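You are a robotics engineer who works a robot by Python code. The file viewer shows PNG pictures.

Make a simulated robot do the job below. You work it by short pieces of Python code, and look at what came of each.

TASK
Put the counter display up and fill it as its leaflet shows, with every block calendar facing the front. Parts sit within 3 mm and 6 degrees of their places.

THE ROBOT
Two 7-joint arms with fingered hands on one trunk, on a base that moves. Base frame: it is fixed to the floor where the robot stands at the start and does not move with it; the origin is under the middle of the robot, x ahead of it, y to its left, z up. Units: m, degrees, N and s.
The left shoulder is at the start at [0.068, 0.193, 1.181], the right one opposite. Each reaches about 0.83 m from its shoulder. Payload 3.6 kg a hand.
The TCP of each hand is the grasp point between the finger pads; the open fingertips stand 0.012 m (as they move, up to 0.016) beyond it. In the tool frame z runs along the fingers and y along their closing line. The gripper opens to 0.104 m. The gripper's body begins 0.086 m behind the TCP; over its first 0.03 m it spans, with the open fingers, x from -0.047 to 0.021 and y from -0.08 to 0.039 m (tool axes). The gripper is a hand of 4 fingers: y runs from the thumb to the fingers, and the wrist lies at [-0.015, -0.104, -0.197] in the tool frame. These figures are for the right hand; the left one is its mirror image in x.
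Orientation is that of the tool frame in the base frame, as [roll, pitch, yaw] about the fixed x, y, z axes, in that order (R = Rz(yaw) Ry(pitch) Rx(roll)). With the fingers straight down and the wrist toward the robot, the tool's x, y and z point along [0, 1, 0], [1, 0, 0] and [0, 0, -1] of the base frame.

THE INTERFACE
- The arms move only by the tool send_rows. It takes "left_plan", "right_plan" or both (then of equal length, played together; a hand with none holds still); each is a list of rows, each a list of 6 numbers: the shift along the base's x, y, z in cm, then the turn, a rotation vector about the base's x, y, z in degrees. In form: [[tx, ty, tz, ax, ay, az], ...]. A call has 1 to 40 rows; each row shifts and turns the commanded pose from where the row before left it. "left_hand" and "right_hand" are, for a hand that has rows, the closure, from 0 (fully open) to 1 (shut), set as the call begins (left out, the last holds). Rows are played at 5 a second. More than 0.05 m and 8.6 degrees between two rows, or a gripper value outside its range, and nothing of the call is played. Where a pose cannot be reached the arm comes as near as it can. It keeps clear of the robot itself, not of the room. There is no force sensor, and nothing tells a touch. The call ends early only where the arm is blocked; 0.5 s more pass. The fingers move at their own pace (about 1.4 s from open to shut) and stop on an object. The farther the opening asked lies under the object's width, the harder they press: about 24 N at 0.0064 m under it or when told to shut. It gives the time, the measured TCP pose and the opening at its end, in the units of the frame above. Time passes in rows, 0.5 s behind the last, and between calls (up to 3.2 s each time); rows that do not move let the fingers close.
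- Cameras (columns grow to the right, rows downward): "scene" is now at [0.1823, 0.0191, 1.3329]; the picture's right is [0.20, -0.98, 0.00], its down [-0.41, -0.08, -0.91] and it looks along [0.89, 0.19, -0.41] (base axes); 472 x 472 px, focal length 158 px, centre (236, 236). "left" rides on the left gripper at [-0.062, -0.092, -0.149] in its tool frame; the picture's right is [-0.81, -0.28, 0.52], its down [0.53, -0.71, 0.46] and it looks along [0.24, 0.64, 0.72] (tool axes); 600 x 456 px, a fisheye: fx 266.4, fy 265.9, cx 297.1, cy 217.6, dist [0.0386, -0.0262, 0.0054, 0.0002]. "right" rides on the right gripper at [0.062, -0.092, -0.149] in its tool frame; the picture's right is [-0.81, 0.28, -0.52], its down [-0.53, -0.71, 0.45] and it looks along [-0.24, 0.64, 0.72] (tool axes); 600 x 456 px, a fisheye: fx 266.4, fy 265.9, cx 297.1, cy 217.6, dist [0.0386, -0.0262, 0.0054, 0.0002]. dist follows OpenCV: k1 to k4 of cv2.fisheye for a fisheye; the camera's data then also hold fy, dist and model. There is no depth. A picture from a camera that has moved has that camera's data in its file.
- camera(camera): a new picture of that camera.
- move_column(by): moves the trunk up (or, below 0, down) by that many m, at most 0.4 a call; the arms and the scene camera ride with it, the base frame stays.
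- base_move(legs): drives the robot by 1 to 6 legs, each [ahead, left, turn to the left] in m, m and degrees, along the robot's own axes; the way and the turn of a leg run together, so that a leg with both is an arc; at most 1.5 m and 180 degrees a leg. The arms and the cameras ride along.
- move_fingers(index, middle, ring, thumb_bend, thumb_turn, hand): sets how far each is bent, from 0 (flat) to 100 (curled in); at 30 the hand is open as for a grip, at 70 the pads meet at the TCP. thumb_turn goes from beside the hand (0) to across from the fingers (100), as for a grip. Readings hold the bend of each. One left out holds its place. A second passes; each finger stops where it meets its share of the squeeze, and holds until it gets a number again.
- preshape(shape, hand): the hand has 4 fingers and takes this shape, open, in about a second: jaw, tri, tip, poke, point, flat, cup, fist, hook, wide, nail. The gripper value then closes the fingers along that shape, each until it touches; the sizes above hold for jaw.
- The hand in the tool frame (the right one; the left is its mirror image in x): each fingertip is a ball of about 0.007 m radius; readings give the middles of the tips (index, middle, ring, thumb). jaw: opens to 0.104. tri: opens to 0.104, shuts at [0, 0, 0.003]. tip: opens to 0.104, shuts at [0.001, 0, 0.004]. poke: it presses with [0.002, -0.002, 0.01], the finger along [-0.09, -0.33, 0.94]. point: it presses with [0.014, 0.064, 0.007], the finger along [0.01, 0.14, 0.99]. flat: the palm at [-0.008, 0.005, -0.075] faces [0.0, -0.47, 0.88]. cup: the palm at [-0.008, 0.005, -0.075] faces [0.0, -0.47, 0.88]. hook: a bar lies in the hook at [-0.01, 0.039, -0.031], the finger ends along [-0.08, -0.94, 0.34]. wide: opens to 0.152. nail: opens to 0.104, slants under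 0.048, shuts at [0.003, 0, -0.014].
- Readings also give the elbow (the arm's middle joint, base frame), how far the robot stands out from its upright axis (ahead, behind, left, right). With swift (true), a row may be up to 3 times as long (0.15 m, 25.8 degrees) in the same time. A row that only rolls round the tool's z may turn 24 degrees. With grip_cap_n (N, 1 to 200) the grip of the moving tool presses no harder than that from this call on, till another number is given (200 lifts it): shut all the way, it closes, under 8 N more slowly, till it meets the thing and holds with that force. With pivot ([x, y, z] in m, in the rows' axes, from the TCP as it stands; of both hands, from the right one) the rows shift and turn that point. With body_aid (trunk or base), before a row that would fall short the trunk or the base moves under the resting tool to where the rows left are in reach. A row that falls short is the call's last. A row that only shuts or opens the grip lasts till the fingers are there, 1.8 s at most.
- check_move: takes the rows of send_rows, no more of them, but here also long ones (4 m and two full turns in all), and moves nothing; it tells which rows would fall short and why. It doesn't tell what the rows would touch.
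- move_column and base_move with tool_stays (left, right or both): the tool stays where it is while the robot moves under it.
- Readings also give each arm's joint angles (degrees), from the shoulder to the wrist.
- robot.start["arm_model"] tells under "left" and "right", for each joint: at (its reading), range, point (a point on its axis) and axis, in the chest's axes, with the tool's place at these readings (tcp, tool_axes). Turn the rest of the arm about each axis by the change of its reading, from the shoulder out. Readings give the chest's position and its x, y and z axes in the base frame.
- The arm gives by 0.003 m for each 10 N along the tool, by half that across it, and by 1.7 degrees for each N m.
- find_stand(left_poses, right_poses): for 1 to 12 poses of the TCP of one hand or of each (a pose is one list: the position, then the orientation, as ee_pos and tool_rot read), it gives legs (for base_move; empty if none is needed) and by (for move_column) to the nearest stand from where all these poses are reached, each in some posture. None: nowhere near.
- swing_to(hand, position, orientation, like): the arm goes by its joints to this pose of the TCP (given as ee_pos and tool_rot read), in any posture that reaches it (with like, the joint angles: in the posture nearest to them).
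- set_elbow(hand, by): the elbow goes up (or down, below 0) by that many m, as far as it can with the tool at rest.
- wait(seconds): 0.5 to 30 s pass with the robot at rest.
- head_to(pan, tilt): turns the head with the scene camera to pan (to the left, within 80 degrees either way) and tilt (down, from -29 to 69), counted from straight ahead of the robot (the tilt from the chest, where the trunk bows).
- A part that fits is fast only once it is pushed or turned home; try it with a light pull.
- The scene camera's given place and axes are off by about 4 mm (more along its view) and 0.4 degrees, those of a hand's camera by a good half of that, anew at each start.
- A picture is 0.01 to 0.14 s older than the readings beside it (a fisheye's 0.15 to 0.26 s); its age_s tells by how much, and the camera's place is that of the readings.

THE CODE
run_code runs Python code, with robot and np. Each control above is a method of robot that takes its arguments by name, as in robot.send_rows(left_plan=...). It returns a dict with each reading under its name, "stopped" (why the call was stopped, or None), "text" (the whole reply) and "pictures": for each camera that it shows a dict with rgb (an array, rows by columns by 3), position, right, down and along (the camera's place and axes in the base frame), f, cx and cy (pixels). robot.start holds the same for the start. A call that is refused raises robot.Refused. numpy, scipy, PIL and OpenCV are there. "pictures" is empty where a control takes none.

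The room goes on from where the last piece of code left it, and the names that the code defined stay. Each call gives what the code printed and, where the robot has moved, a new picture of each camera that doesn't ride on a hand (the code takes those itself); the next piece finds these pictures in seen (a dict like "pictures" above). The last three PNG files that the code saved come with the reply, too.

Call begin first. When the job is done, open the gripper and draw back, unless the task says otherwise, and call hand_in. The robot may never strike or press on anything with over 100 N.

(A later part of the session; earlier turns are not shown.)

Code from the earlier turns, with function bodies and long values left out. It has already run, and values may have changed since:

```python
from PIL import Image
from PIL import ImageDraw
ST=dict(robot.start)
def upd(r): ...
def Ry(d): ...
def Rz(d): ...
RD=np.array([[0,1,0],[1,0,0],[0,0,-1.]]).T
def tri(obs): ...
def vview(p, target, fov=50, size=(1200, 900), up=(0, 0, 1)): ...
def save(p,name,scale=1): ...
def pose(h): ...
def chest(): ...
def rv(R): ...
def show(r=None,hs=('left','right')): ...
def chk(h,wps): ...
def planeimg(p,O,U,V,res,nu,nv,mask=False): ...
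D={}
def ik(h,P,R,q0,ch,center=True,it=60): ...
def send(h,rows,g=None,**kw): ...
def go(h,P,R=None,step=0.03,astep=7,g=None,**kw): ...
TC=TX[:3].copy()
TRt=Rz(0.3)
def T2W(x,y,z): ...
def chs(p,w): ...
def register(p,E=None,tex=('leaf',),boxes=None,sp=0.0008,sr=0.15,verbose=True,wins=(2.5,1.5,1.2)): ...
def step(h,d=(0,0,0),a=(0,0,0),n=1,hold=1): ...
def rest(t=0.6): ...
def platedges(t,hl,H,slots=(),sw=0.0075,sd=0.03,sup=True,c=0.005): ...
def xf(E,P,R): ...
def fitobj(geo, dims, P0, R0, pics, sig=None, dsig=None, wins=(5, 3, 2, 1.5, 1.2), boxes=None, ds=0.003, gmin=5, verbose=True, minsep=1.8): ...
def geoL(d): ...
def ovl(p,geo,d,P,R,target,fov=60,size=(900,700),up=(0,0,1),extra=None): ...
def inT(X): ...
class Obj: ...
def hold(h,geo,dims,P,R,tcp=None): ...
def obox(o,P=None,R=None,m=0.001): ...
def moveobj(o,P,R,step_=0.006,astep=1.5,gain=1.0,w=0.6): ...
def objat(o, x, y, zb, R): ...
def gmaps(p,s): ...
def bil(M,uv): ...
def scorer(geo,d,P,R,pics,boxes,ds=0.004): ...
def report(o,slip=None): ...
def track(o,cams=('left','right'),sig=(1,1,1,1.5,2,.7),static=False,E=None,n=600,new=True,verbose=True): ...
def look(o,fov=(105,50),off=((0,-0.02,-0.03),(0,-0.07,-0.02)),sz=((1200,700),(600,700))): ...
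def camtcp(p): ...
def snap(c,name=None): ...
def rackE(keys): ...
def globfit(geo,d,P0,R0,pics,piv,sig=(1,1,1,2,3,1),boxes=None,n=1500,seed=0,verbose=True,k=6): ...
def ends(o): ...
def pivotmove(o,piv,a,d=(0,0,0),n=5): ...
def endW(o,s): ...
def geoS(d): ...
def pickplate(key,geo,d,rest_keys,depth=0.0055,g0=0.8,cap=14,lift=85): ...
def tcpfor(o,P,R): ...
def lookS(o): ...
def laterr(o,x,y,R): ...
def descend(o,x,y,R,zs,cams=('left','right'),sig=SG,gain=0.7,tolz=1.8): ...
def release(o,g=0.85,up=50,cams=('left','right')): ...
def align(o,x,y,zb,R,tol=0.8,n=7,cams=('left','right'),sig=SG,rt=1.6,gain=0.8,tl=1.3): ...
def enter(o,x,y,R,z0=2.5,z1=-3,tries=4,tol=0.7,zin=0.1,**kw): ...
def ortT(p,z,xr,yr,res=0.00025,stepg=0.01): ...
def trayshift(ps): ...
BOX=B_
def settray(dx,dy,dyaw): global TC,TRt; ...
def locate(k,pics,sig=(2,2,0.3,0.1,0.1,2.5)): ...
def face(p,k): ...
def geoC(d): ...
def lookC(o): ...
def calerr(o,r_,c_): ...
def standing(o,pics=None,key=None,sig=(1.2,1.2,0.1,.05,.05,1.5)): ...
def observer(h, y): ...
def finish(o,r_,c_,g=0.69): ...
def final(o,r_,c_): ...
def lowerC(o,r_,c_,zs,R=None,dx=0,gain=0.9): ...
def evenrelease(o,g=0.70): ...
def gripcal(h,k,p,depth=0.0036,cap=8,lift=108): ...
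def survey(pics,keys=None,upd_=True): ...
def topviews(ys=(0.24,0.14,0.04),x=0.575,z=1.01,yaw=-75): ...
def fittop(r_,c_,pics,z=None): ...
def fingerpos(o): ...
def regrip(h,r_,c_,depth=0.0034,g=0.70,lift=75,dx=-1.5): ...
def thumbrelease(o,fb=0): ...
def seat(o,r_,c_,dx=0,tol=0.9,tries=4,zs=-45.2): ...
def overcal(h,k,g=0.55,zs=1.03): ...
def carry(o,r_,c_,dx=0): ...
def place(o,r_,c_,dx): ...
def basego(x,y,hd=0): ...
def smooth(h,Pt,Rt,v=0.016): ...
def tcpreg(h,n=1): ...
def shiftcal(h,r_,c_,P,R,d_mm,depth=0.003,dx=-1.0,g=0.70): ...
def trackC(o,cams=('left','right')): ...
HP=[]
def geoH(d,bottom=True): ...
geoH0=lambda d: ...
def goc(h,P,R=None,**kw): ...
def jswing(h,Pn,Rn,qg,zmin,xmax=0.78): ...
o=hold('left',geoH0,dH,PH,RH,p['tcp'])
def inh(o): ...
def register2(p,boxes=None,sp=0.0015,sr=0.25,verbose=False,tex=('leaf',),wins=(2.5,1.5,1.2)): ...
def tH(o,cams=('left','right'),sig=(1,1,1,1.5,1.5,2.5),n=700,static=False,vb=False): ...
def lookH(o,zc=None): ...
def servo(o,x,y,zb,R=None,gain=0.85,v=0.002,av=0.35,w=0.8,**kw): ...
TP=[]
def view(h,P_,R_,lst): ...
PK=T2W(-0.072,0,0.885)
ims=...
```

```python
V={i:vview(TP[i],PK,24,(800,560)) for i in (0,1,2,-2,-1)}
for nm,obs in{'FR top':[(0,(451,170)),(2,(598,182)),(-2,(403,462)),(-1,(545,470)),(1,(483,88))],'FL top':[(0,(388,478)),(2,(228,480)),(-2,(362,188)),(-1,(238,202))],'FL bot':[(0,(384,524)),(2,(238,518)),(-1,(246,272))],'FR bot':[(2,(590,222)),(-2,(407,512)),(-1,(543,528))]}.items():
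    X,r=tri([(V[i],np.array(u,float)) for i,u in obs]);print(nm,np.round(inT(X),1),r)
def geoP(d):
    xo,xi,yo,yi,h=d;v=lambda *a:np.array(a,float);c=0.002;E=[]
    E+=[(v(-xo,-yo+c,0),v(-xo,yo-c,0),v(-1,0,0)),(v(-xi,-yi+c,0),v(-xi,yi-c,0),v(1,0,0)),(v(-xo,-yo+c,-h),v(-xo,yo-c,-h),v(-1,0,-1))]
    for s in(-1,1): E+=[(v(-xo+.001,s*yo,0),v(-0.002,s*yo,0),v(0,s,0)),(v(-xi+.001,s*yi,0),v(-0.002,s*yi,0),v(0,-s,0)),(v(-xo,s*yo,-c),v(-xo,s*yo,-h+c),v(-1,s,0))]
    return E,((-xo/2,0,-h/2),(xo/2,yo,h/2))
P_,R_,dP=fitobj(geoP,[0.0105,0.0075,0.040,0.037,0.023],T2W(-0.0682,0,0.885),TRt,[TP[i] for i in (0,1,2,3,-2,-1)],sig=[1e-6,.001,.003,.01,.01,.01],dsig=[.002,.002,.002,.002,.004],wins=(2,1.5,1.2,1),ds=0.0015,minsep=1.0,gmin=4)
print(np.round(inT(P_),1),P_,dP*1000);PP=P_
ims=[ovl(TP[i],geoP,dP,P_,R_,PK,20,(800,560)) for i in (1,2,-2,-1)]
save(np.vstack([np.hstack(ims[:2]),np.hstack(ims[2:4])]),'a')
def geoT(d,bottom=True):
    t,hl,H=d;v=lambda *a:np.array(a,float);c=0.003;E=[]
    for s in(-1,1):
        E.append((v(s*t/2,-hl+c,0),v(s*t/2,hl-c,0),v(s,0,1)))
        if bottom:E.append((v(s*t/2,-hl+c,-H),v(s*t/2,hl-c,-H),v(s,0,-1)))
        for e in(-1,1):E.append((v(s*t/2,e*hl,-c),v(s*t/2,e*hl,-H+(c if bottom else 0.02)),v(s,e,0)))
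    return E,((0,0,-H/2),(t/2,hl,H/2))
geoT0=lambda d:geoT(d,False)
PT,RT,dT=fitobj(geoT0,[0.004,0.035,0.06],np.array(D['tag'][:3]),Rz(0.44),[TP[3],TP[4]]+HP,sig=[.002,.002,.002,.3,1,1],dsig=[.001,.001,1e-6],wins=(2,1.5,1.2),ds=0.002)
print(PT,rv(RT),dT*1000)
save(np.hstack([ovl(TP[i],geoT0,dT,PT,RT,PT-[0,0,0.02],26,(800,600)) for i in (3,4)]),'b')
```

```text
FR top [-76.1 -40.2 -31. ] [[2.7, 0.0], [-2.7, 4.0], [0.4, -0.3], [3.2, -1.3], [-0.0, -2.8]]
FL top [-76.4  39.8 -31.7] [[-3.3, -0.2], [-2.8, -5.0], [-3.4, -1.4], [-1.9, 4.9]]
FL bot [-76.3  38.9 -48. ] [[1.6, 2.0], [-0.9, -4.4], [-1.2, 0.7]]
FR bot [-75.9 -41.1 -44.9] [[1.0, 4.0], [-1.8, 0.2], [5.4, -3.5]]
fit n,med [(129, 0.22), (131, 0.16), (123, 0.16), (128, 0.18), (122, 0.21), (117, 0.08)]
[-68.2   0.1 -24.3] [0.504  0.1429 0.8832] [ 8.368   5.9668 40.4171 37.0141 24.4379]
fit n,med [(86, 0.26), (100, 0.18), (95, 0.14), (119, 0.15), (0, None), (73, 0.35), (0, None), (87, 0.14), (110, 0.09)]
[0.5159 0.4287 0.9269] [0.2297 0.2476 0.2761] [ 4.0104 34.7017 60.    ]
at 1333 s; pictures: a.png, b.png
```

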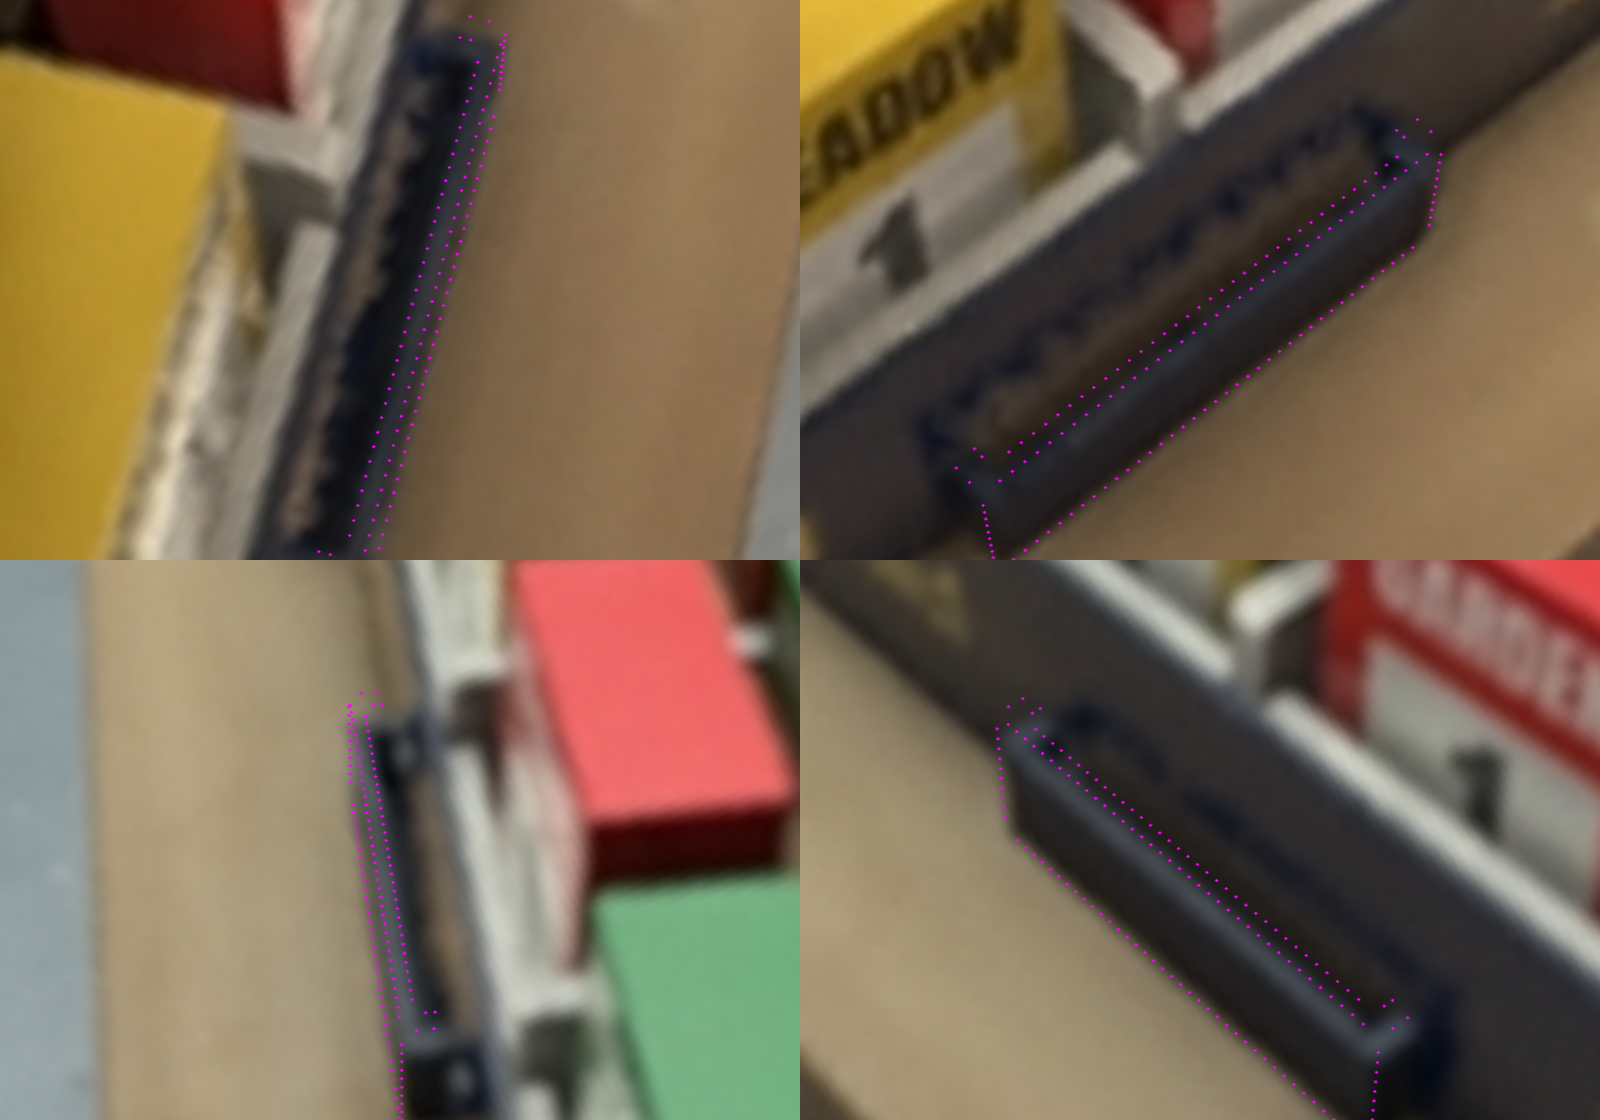

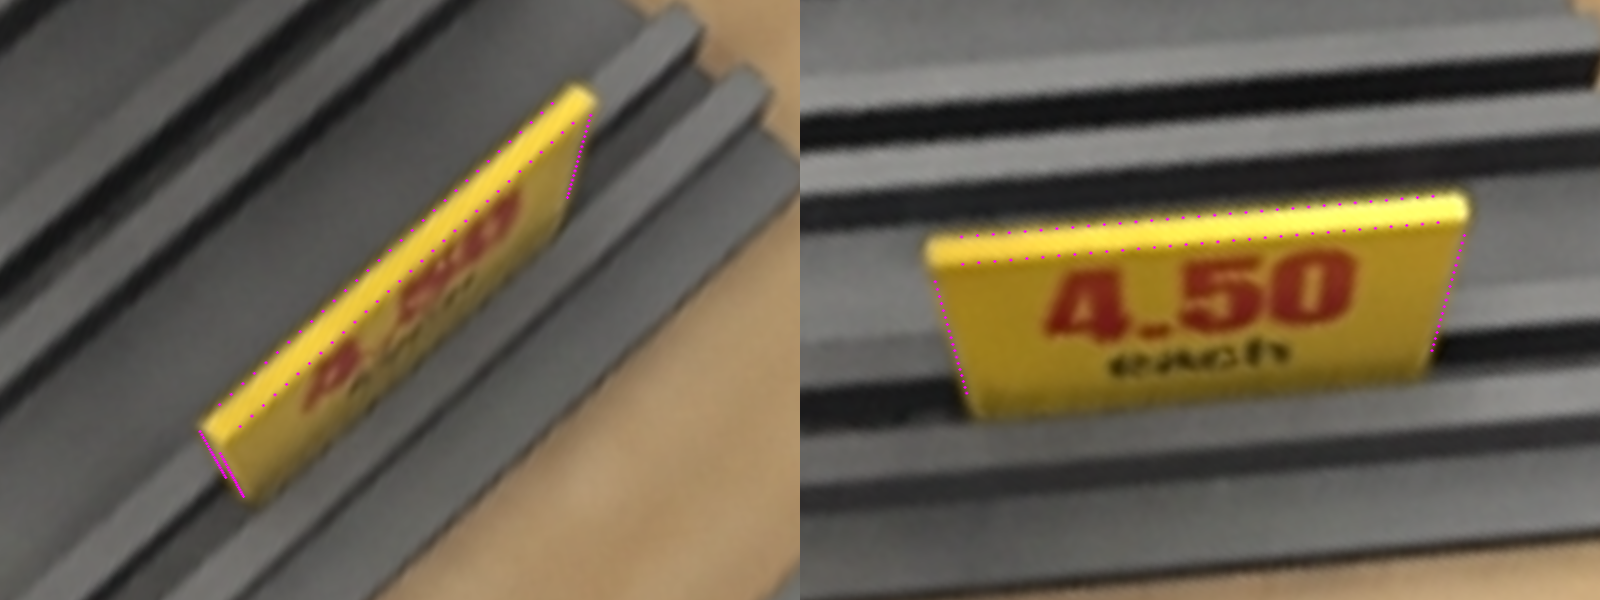

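```python
P_,R_,dP=fitobj(geoP,[0.0083,0.0058,0.040,0.0373,0.0175],T2W(-0.068,0,TC[2]-0.0313),TRt,[TP[i] for i in (0,1,2,3,-2,-1)],sig=[1e-6,.001,.002,.01,.01,.01],dsig=[.002,.002,.002,.002,.004],wins=(1.5,1.2,1),ds=0.0015,minsep=1.0,gmin=4)
print(np.round(inT(P_),1),P_,dP*1000);PP=P_
def geoF(d):
    v=lambda *a:np.array(a,float);E=[]
    for a,b in[(-0.14,-0.045),(0.045,0.14)]: E+=[(v(d[0],a,-d[1]),v(d[0],b,-d[1]),v(-1,0,-1))]
    E+=[(v(d[0],-0.14,0),v(d[0],0.14,0),v(-1,0,1))]
    return E,((0.01,0,-0.02),(0.001,0.001,0.001))
print(fitobj(geoF,[0,0.05],T2W(-0.0678,0,TC[2]),TRt,[TP[i] for i in (0,1,2,3,-2,-1)],sig=[1e-6]*3+[.001]*3,dsig=[.002,.002],wins=(1.2,1),boxes=[],gmin=4)[2]*1000)
ex_=np.array([T2W(-0.0678,y,TC[2]-dz) for y in np.arange(-0.06,0.061,0.003) for dz in(0,0.0313)])
ims=[ovl(TP[i],geoP,dP,P_,R_,PK-[0,0,0.005],20,(800,560),extra=ex_) for i in (1,2,-2,-1)]
save(np.vstack([np.hstack(ims[:2]),np.hstack(ims[2:4])]),'a')
```

```text
fit n,med [(130, 0.13), (129, 0.19), (160, 0.15), (132, 0.16), (127, 0.22), (166, 0.13)]
[-68.   -0.3 -30.5] [0.5042 0.1425 0.877 ] [ 8.6584  5.5061 39.9571 36.4452 18.0192]
fit n,med [(100, 0.19), (98, 0.14), (61, 0.09), (74, 0.15), (65, 0.44), (67, 0.15)]
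[-0.339  49.2746]
at 1333 s; pictures: a.png
```

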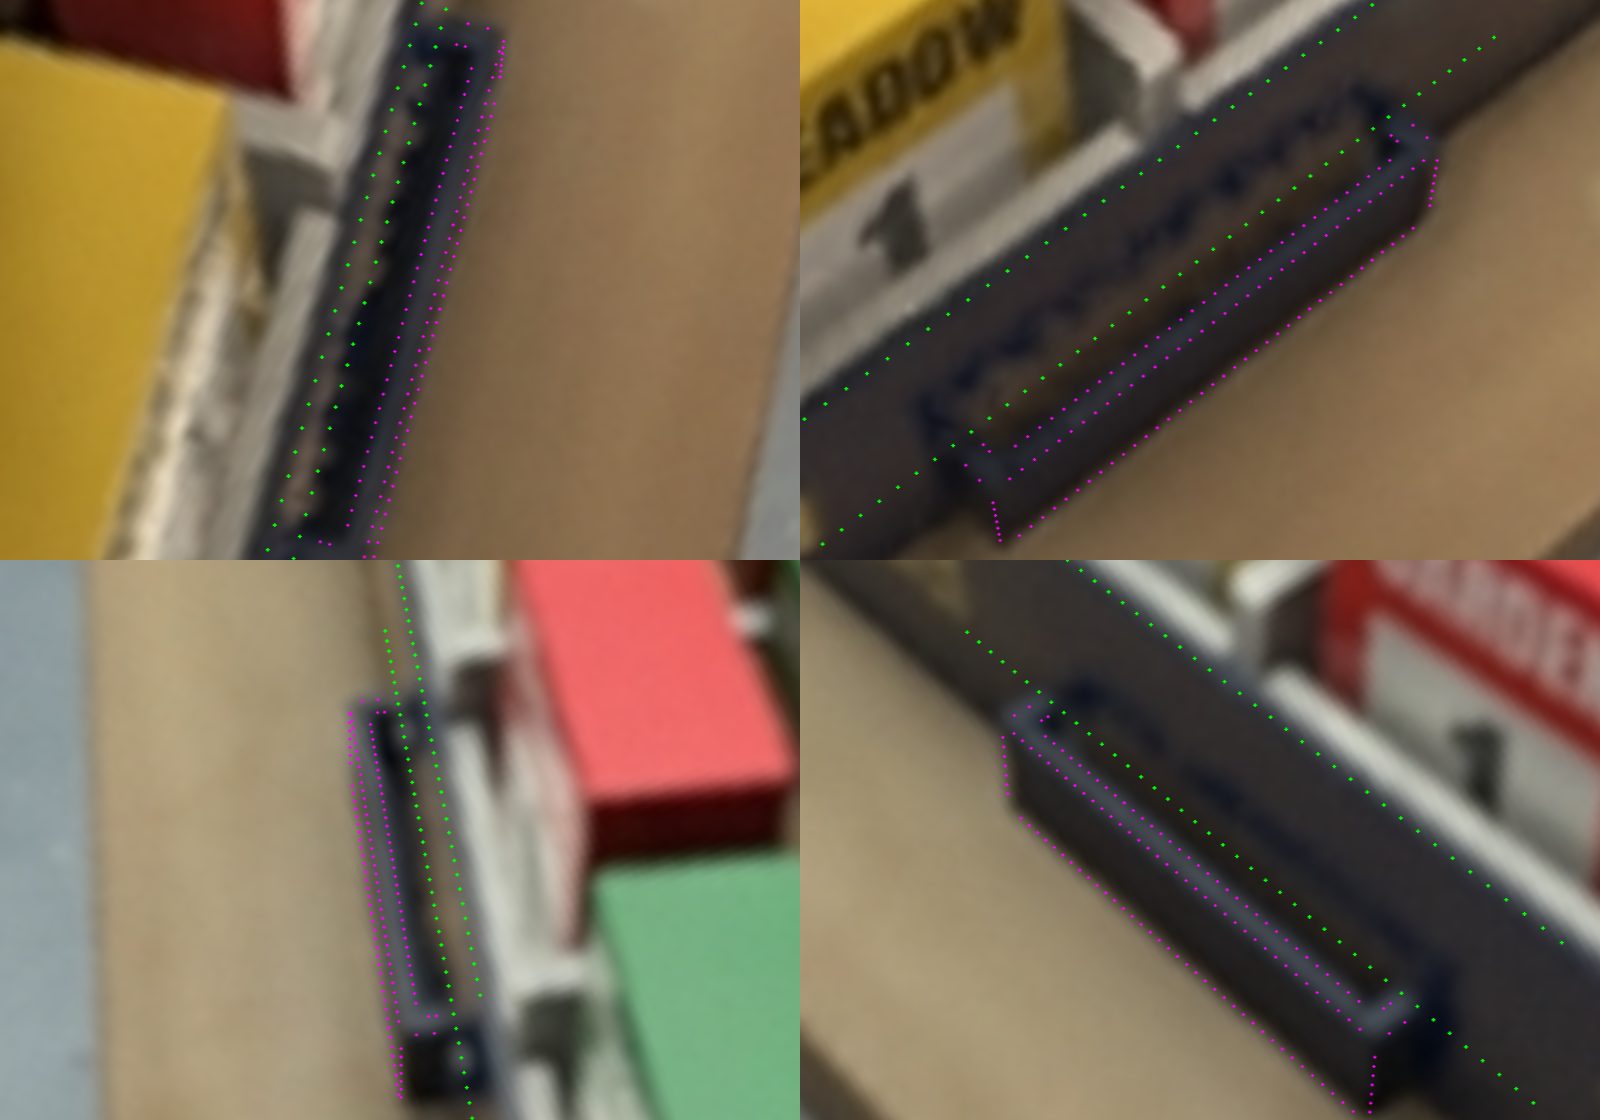

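```python
BOX['pocket']=(T2W(-0.0751,0,TC[2]-0.040),TRt,(0.0016,0.040,0.009))
for s_ in(-1,1): BOX[f'pend{s_}']=(T2W(-0.0723,s_*0.0383,TC[2]-0.040),TRt,(0.0043,0.0016,0.009))
BOX['fwall']=(T2W(-0.0666,0,TC[2]-0.025),TRt,(0.0016,0.145,0.025))
goc('right',[0.49,-0.09,0.98],Rz(55)@RD);goc('right',[0.585,-0.09,0.945],Rz(70)@RD)
goc('left',[0.50,0.47,0.99],RD)
upd(robot.preshape(shape='tri',hand='left'));send('left',[[0]*6],g=0.8)
Rg=Rz(rv(RT)[2])@RD
goc('left',PT+[0,0,0.028],Rg,step=0.012);rest()
p=register2(snap('left'),verbose=True)
PT2,RT2,_=fitobj(geoT0,dT,PT,RT,[p],sig=[.002,.002,.0002,.05,.05,1],wins=(2.5,1.5,1.2),ds=0.002);print((PT2-PT)*1000,rv(RT2),(p['tcp'][0]-PT2)*1000)
save(ovl(p,geoT0,dT,PT2,RT2,PT2-[0,0,0.01],45,(1000,750)),'a');show()
```

```text
reg2 left 152 0.15 159 0.21 tex 53 dTCP [ 0.97  1.14 -0.48] [-0.15  0.14 -0.32]
fit n,med [(27, 0.1)]
[-0.0907  0.183  -0.0042] [0.2301 0.2479 0.1995] [ 2.0233  0.0805 28.9347]
left [0.5176 0.4273 0.9566] rot [0.1 0.1 0.2] w 0.0212 q [95.1, 71.0, -107.6, 117.8, 38.2, -50.0, 69.6] el [0.22 0.63 1.26]
right [ 0.584  -0.0888  0.9461] rot [ 0.3  0.2 70.1] w 0.0361 q [91.9, 52.0, -100.1, 74.2, 124.3, -49.0, -66.0] el [ 0.3  -0.27  1.24]
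base [0.0691 0.1492 0.    ] chest [0.0747 0.1481 1.2929] t 1341.3
at 1341 s; pictures: scene, a.png
```

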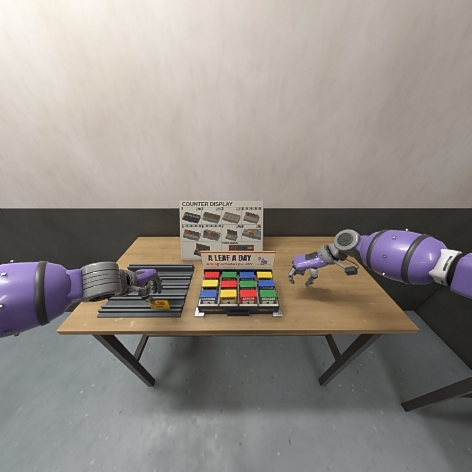

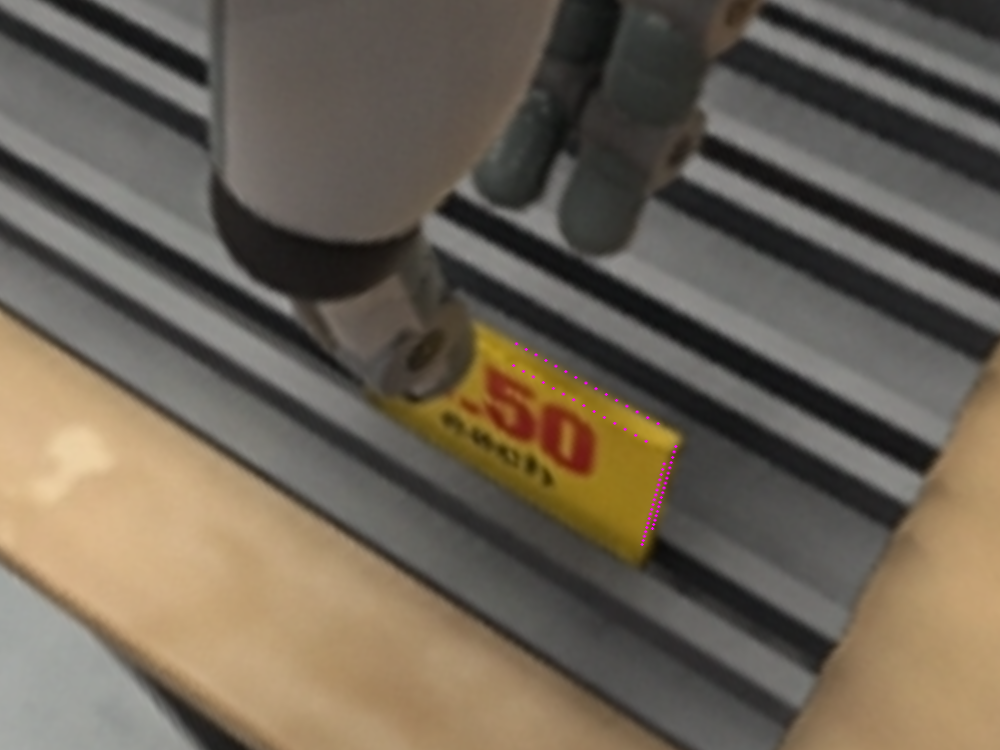

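```python
Pg=np.r_[PT2[:2]+[0.001,0],0.9263-0.003]
step('left',(Pg-p['tcp'][0])*1000,rv(Rg@p['tcp'][1].T),n=7);rest()
p=register2(snap('left'));e=(Pg-p['tcp'][0])*1000;print('err',e)
if np.abs(e).max()>1: step('left',e*0.9,n=2);rest()
send('left',[[0]*6],g=1.0,grip_cap_n=7);rest();print(ST['left_gripper_width'],ST['left_fingertips'])
p=register2(snap('left'));o=hold('left',geoT0,dT,np.r_[PT2[:2],0.9263],RT2,p['tcp'])
step('left',(0,0,16),n=6);rest();tH(o,cams=('left',),sig=(1,1,1,1.5,2,2))
step('left',(0,0,30),n=6);rest();tH(o,sig=(1,1,1,1.5,2,2));print(inh(o))
def lookT(o,f=(45,16),t=None):
    t=o.P+o.R@[0,0,-0.03] if t is None else t
    save(np.hstack([ovl(o.pics[c],o.geo,o.d,o.P,o.R,t,ff,(850,750)) for c,ff in zip(('left','right'),f)]),'a')
lookT(o);show()
```

```text
err [-0.0948 -0.1911 -0.577 ]
0.002 [[-0.0094, 0.0053, 0.0042], [0.0078, 0.0064, 0.0041], [0.0249, -0.0059, -0.0648], [-0.0003, -0.009, 0.0022]]
scores [505, 469, 424, 423] top [-56.7 286.3  34. ] rot [-1.45  0.29  0.79] ends [[-56.5, 250.1, -25.1], [-57.4, 319.5, -26.9]] slip [-0.7  0.1 -0.3] [-1.7  0.   0.7]
scores [523, 523, 523, 522] top [-56.6 285.9  65. ] rot [-1.76  2.28  0.5 ] ends [[-58.6, 249.4, 6.1], [-59.3, 318.7, 4.0]] slip [-0.1 -0.1  0.3] [-0.3  2.  -0.3]
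(array([-0.2, -1.9, -2.4]), array([-1.7 ,  2.57,  0.23]))
left [0.5166 0.4276 0.9702] rot [ 0.2 -0.4  0.5] w 0.0021 q [97.8, 72.0, -108.2, 119.7, 39.4, -51.5, 69.5] el [0.21 0.63 1.27]
right [ 0.5839 -0.0888  0.946 ] rot [ 0.3  0.2 70.1] w 0.0361 q [92.1, 52.1, -100.1, 74.4, 124.3, -49.0, -65.9] el [ 0.3  -0.27  1.24]
base [0.0691 0.1492 0.    ] chest [0.0751 0.1481 1.2924] t 1350.5
at 1351 s; pictures: scene, a.png
```

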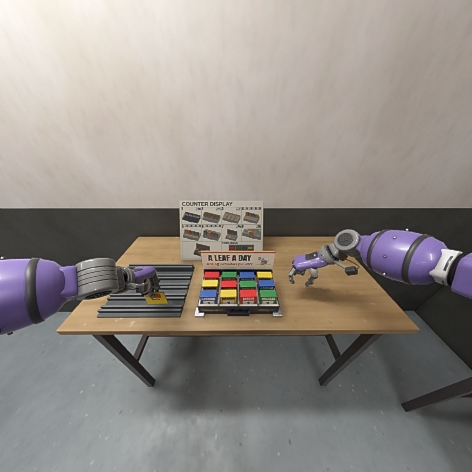

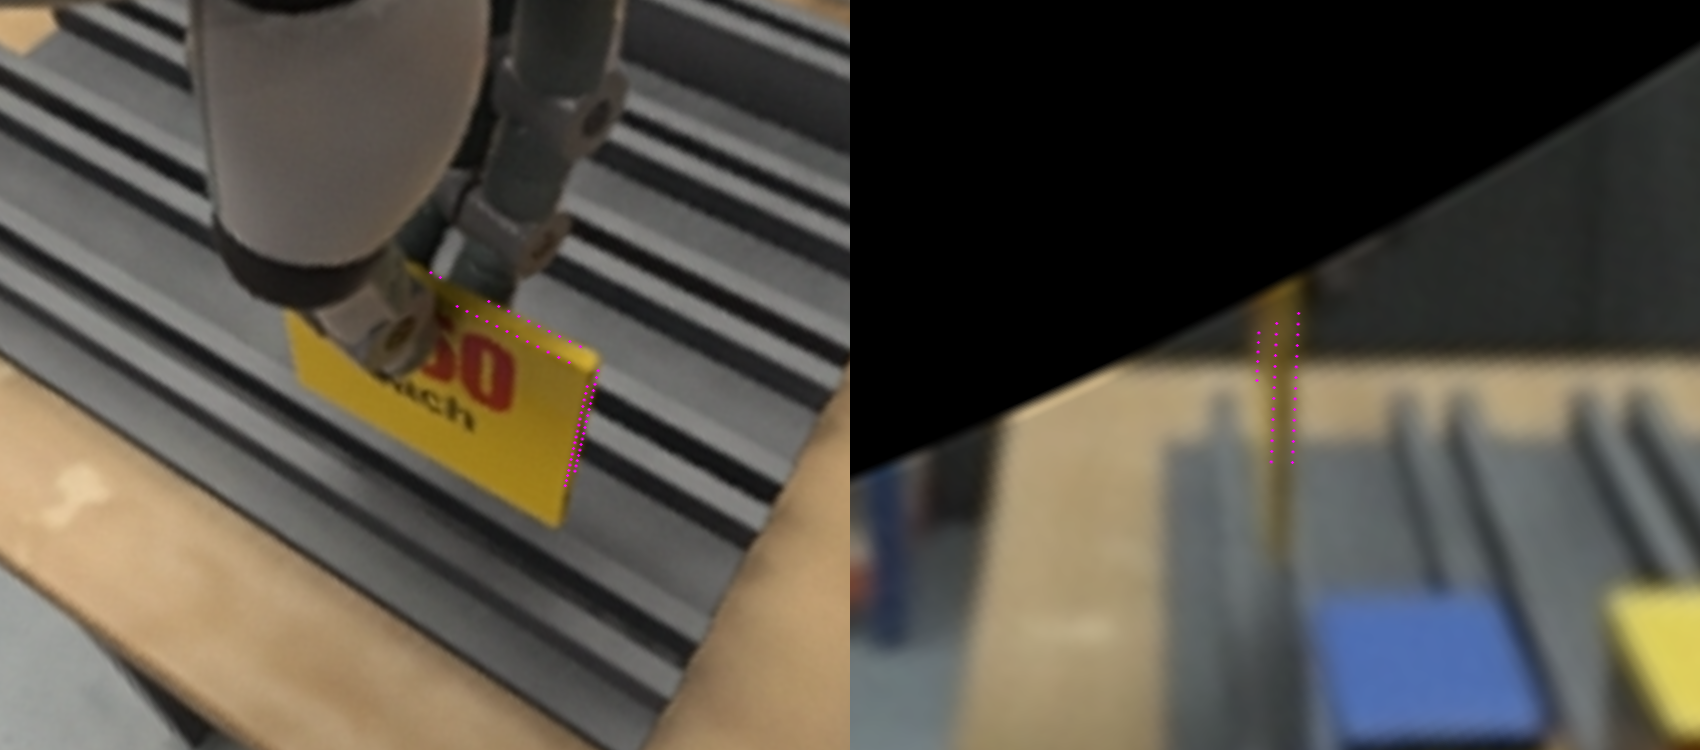

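```python
o.geo=geoT;RL=TRt@Ry(-15)
step('left',(-20,0,15),n=4)
Pt,Rt=tcpfor(o,*objat(o,-84,0,20,RL));Pt2,Rt2=tcpfor(o,*objat(o,-70,0,-40,RL));t=chk('left',[(Pt,Rt),(Pt2,Rt2)]);print(t)
print(ik('left',Pt2,Rt2,ST['left_joint angles'],chest()))
assert t.startswith('every')
smooth('left',Pt,Rt,v=0.012);tH(o,sig=(1,1,1,2,2.5,3),n=1200,vb=True)
P_,R_,d_=fitobj(geoT,dT,o.P,o.R,list(o.pics.values()),dsig=[.001,.001,.002],wins=(2.5,1.8,1.2),ds=0.002);print(d_*1000,inT(P_),rv(R_))
lookT(o,(45,26));print(inh(o));show()
```

```text
every row is in reach
left fingertips at the last pose, as now bent (base frame): [[0.439, 0.269, 0.921], [0.434, 0.286, 0.921], [0.401, 0.291, 0.986], [0.423, 0.273, 0.919]]
(array([ 63.0418,  24.1315, -91.1892, 116.5174,  -5.2242, -93.7902,  89.7115]), np.float64(1.9996561590954933e-16), np.float64(21.20984328203987), array([0.321 , 0.4414, 1.096 ]))
reg2 left 136 0.15 151 0.32 tex 69 dTCP [-0.55  0.02  0.97] [-0.15  0.09 -0.12]
reg2 right 197 0.22 268 0.38 tex 87 dTCP [-1.72  1.06 -0.66] [-0.01 -0.04 -0.15]
scores [538, 538, 538, 455] fit n,med [(40, 0.21), (78, 0.33)]
top [-100.    -1.8   78.5] rot [  2.59 -14.48   2.56] ends [[-83.4, -33.5, 19.1], [-86.8, 35.8, 21.8]] slip [-0.3 -0.6  0.5] [2.8 0.  3.2]
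fit n,med [(61, 0.13), (110, 0.16)]
[ 3.5391 34.4682 59.5133] [-99.8275  -2.0499  78.2537] [  2.5635 -14.1651   2.4879]
(array([-0.8, -2.1, -3. ]), array([1.85, 2.61, 2.54]))
left [0.4755 0.1412 0.9828] rot [  1.3 -17.1  -0.2] w 0.002 q [85.8, 21.6, -104.8, 125.5, 12.8, -100.8, 105.4] el [0.38 0.43 1.19]
right [ 0.5839 -0.0888  0.946 ] rot [ 0.3  0.2 70.1] w 0.0361 q [93.4, 52.1, -102.0, 74.6, 125.6, -48.4, -66.3] el [ 0.3  -0.27  1.24]
base [0.0691 0.1492 0.    ] chest [0.0753 0.1507 1.2918] t 1357.2
at 1357 s; pictures: scene, a.png
```

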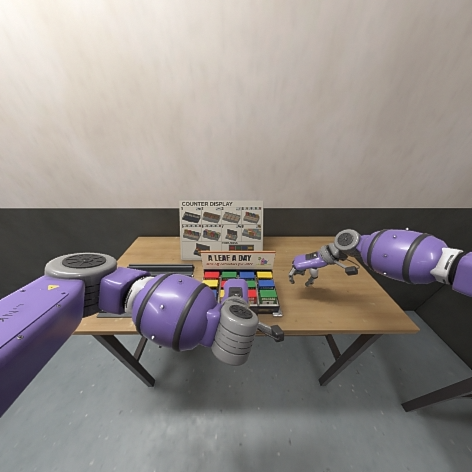

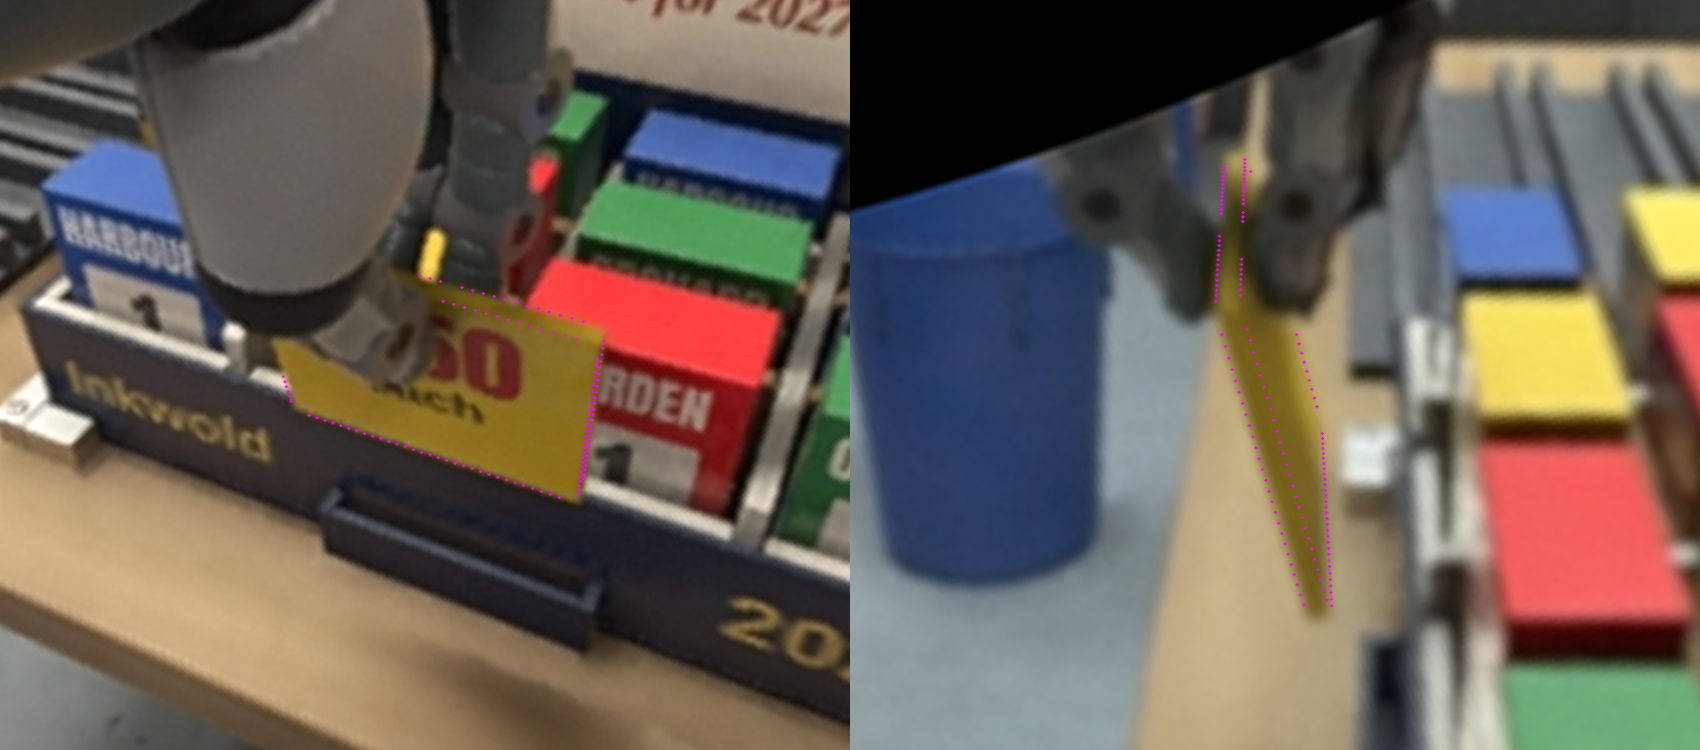

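```python
dT=np.array([0.0034,0.0347,0.0597]);o.d=dT
ST_=dict(sig=(1,1,1,1.5,2,2.5),n=700)
e=servo(o,-80,0,0,R=RL,v=0.003,av=0.5,**ST_)
e=servo(o,-75,0,-18,R=RL,v=0.002,av=0.5,**ST_)
def sideT(p,y,o=None,xr=(-125,-35),zr=(-55,75),res=0.15):
    im=planeimg(p,T2W(xr[0]/1000,y/1000,TC[2]+zr[1]/1000),TRt[:,0],np.array([0,0,-1.]),res/1000,int((xr[1]-xr[0])/res),int((zr[1]-zr[0])/res))
    I=Image.fromarray(np.clip((im/255.)**0.7*255,0,255).astype(np.uint8));d=ImageDraw.Draw(I);f=lambda x,z:((x-xr[0])/res,(zr[1]-z)/res)
    d.line([f(-56,14),f(-56,39.7),f(-35,39.7)],fill=(255,0,255));d.line([f(-56,14.3),f(-65,14.3),f(-65,0),f(-68.1,0),f(-68.1,-45),f(-73.6,-45),f(-73.6,-30.7),f(-76.6,-30.7),f(-76.6,-49)],fill=(0,255,0))
    for x in range(xr[0]+5,xr[1],10): d.text((f(x,0)[0]-8,2),str(x),fill=(255,255,0));d.line([f(x,zr[1]-2),f(x,zr[1]-4)],fill=(255,255,0))
    for z in range(zr[0]+5,zr[1],10): d.text((2,f(0,z)[1]-5),str(z),fill=(255,255,0))
    return np.array(I)
lookT(o,(45,26));save(np.hstack([sideT(o.pics['right'],-9),sideT(o.pics['right'],-35)]),'b')
print([np.round(inT(o.tcp[0]+o.tcp[1]@np.array(t)),1) for t in ST['left_fingertips']])
```

```text
scores [567, 567, 566, 566] top [-95.6   2.1  57.9] rot [  0.16 -14.63  -3.54] ends [[-82.6, -32.8, -0.2], [-78.4, 36.4, 0.5]] slip [0.3 1.2 0.1] [ 0.1  0.4 -4.1]
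scores [539, 539, 539, 538] top [-90.6  -0.   39.5] rot [  0.06 -14.37  -1.51] ends [[-76.7, -34.9, -18.5], [-74.9, 34.5, -18.2]] slip [ 0.2 -0.3 -0.3] [-0.1  1.  -0.9]
[array([-81. ,  -8. ,  35.8]), array([-79.9,   8.9,  36.4]), array([-112.1,   25.3,   98.7]), array([-95.8,  -0.3,  32.6])]
at 1363 s; pictures: scene, a.png, b.png
```

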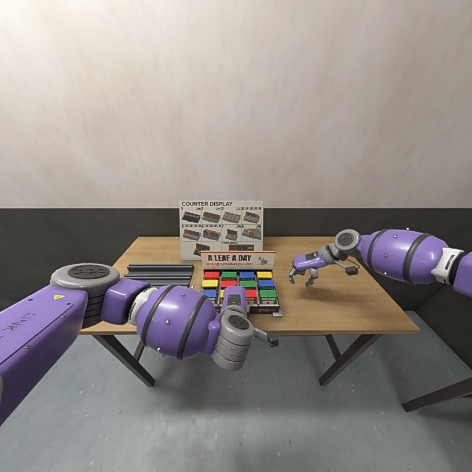

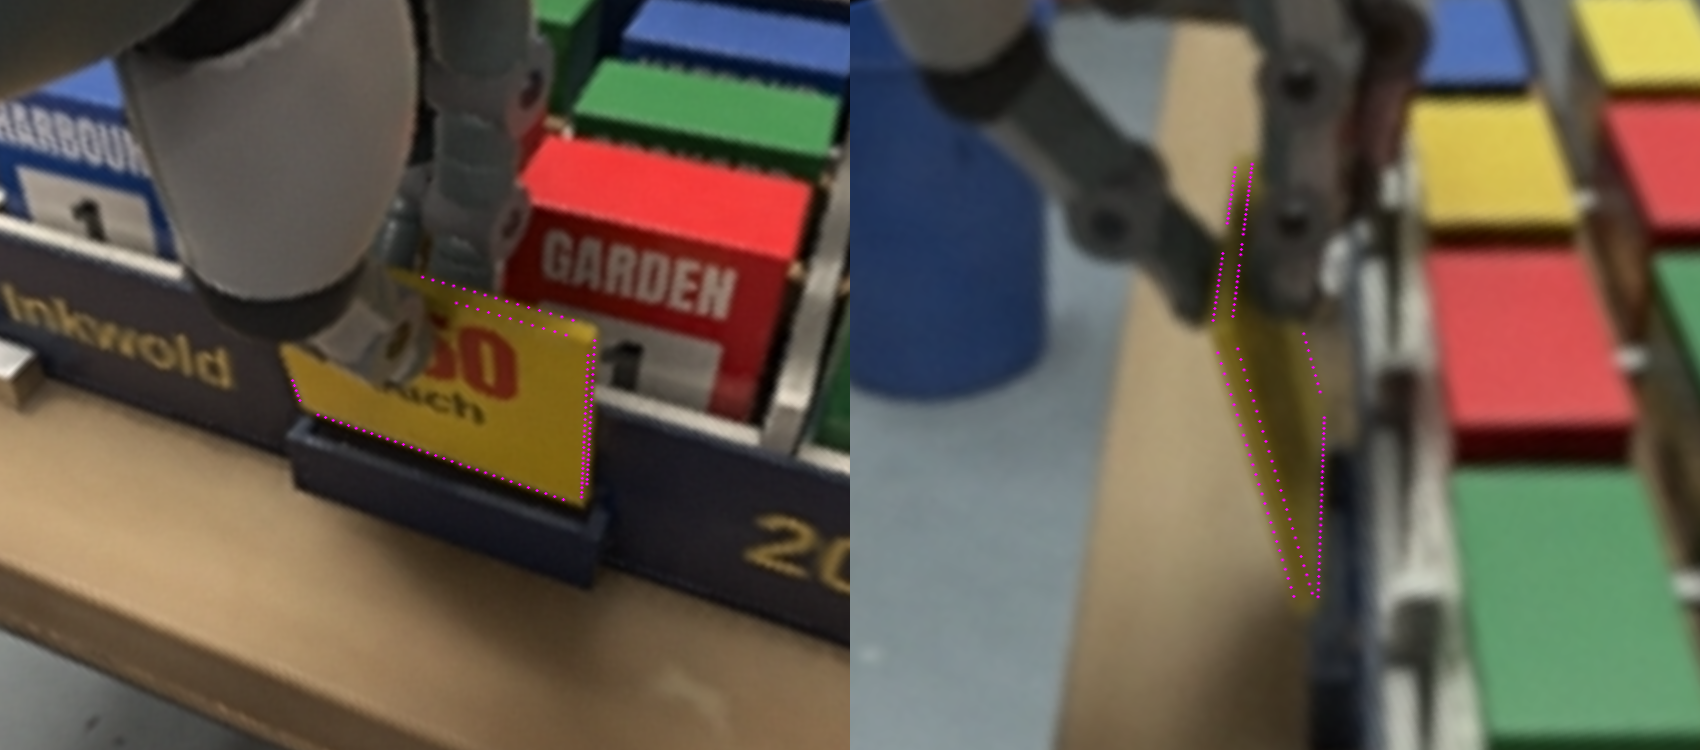

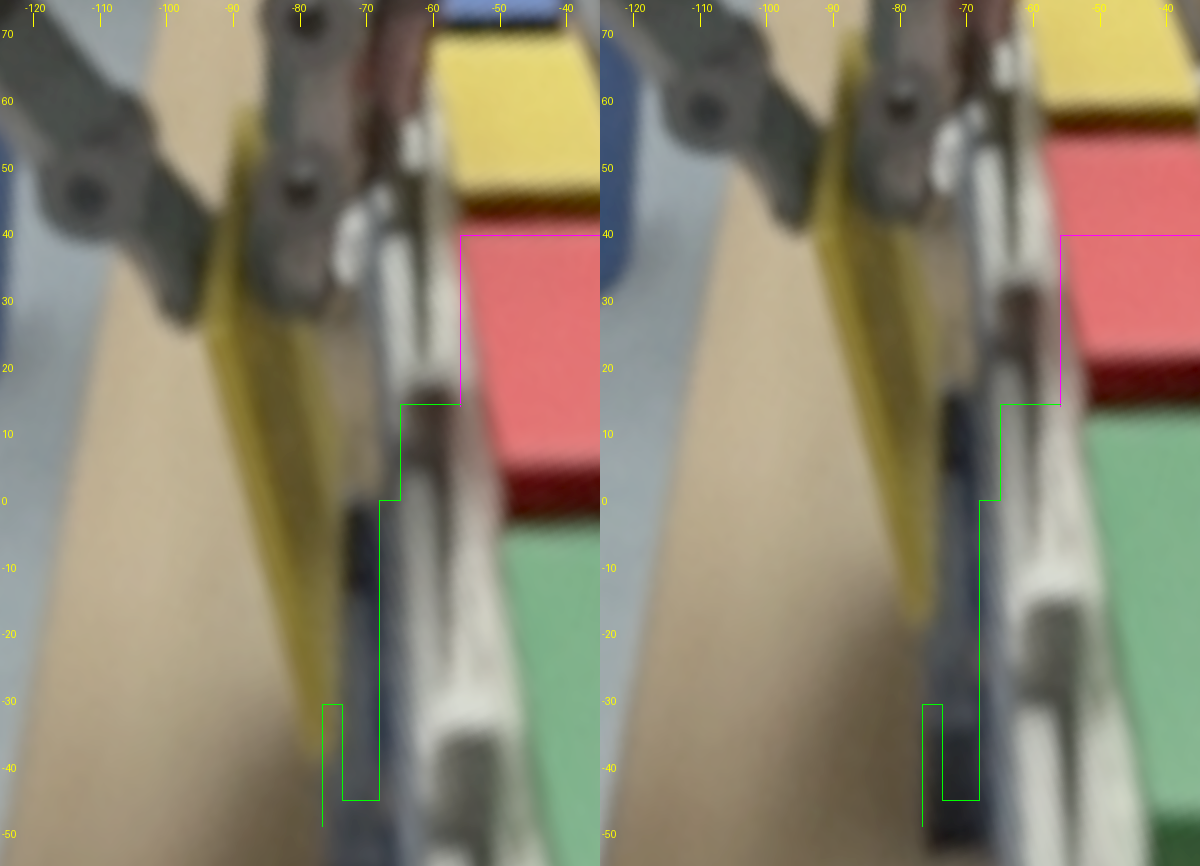

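```python
RL=TRt@Ry(-15.5)
e=servo(o,-70.6,0,-18,R=RL,gain=1.0,v=0.0015,av=0.5,**ST_)
T_=np.array(ST['left_fingertips']);piv=o.tcp[1]@((T_[0]+T_[1])/4+T_[3]/2)
dR=Ry(-9);d=piv-dR@piv
Pn,Rn=pose('left');t=chk('left',[(Pn+d,dR@Rn),(Pn+d-[0,0,0.022],dR@Rn)]);print(t);assert t.startswith('every')
P_,R_=o.P.copy(),o.R.copy()
step('left',d*1000,(0,-9,0),n=12);rest()
o.P,o.R=P_,R_;tH(o,static=True,sig=(1.5,1,1.5,1.5,2,2),n=900)
def tips(o): return [np.round(inT(o.tcp[0]+o.tcp[1]@np.array(t)),1) for t in np.array(ST[o.h+'_fingertips'])[[0,1,3]]]
print(tips(o),inh(o));lookT(o,(45,26));save(np.hstack([sideT(o.pics['right'],9),sideT(o.pics['right'],-35)]),'b');show()
```

```text
scores [536, 536, 535, 535] top [-86.6   0.   40. ] rot [  0.01 -15.06  -0.24] ends [[-71.2, -34.7, -17.7], [-70.9, 34.7, -17.6]] slip [-0.1  0.1  0.4] [ 0.1  0.3 -0.1]
every row is in reach
left fingertips at the last pose, as now bent (base frame): [[0.438, 0.269, 0.922], [0.433, 0.286, 0.922], [0.387, 0.288, 0.978], [0.422, 0.272, 0.917]]
scores [587, 587, 586, 586] top [-86.6  -1.   40.3] rot [ -0.07 -15.62   0.37] ends [[-70.3, -35.7, -17.2], [-70.8, 33.7, -17.3]] slip [ 1.2 -0.7  0.4] [-0.1  8.3  0.5]
[array([-77.3,  -8.1,  37.5]), array([-76.8,   8.8,  38.1]), array([-91.4,  -1. ,  31.2])] (array([-0.6, -0.5, -2.9]), array([ 0.86, 12.69, -1.85]))
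left [0.4884 0.1411 0.9453] rot [ -0.7 -28.2   2.5] w 0.0012 q [80.0, 19.4, -113.7, 118.9, -6.1, -101.7, 113.4] el [0.37 0.42 1.16]
right [ 0.5839 -0.0888  0.9461] rot [ 0.3  0.2 70.1] w 0.0361 q [93.5, 52.1, -102.0, 74.6, 125.6, -48.4, -66.3] el [ 0.31 -0.27  1.25]
base [0.0691 0.1492 0.    ] chest [0.0758 0.1498 1.2919] t 1368.4
at 1368 s; pictures: scene, a.png, b.png
```

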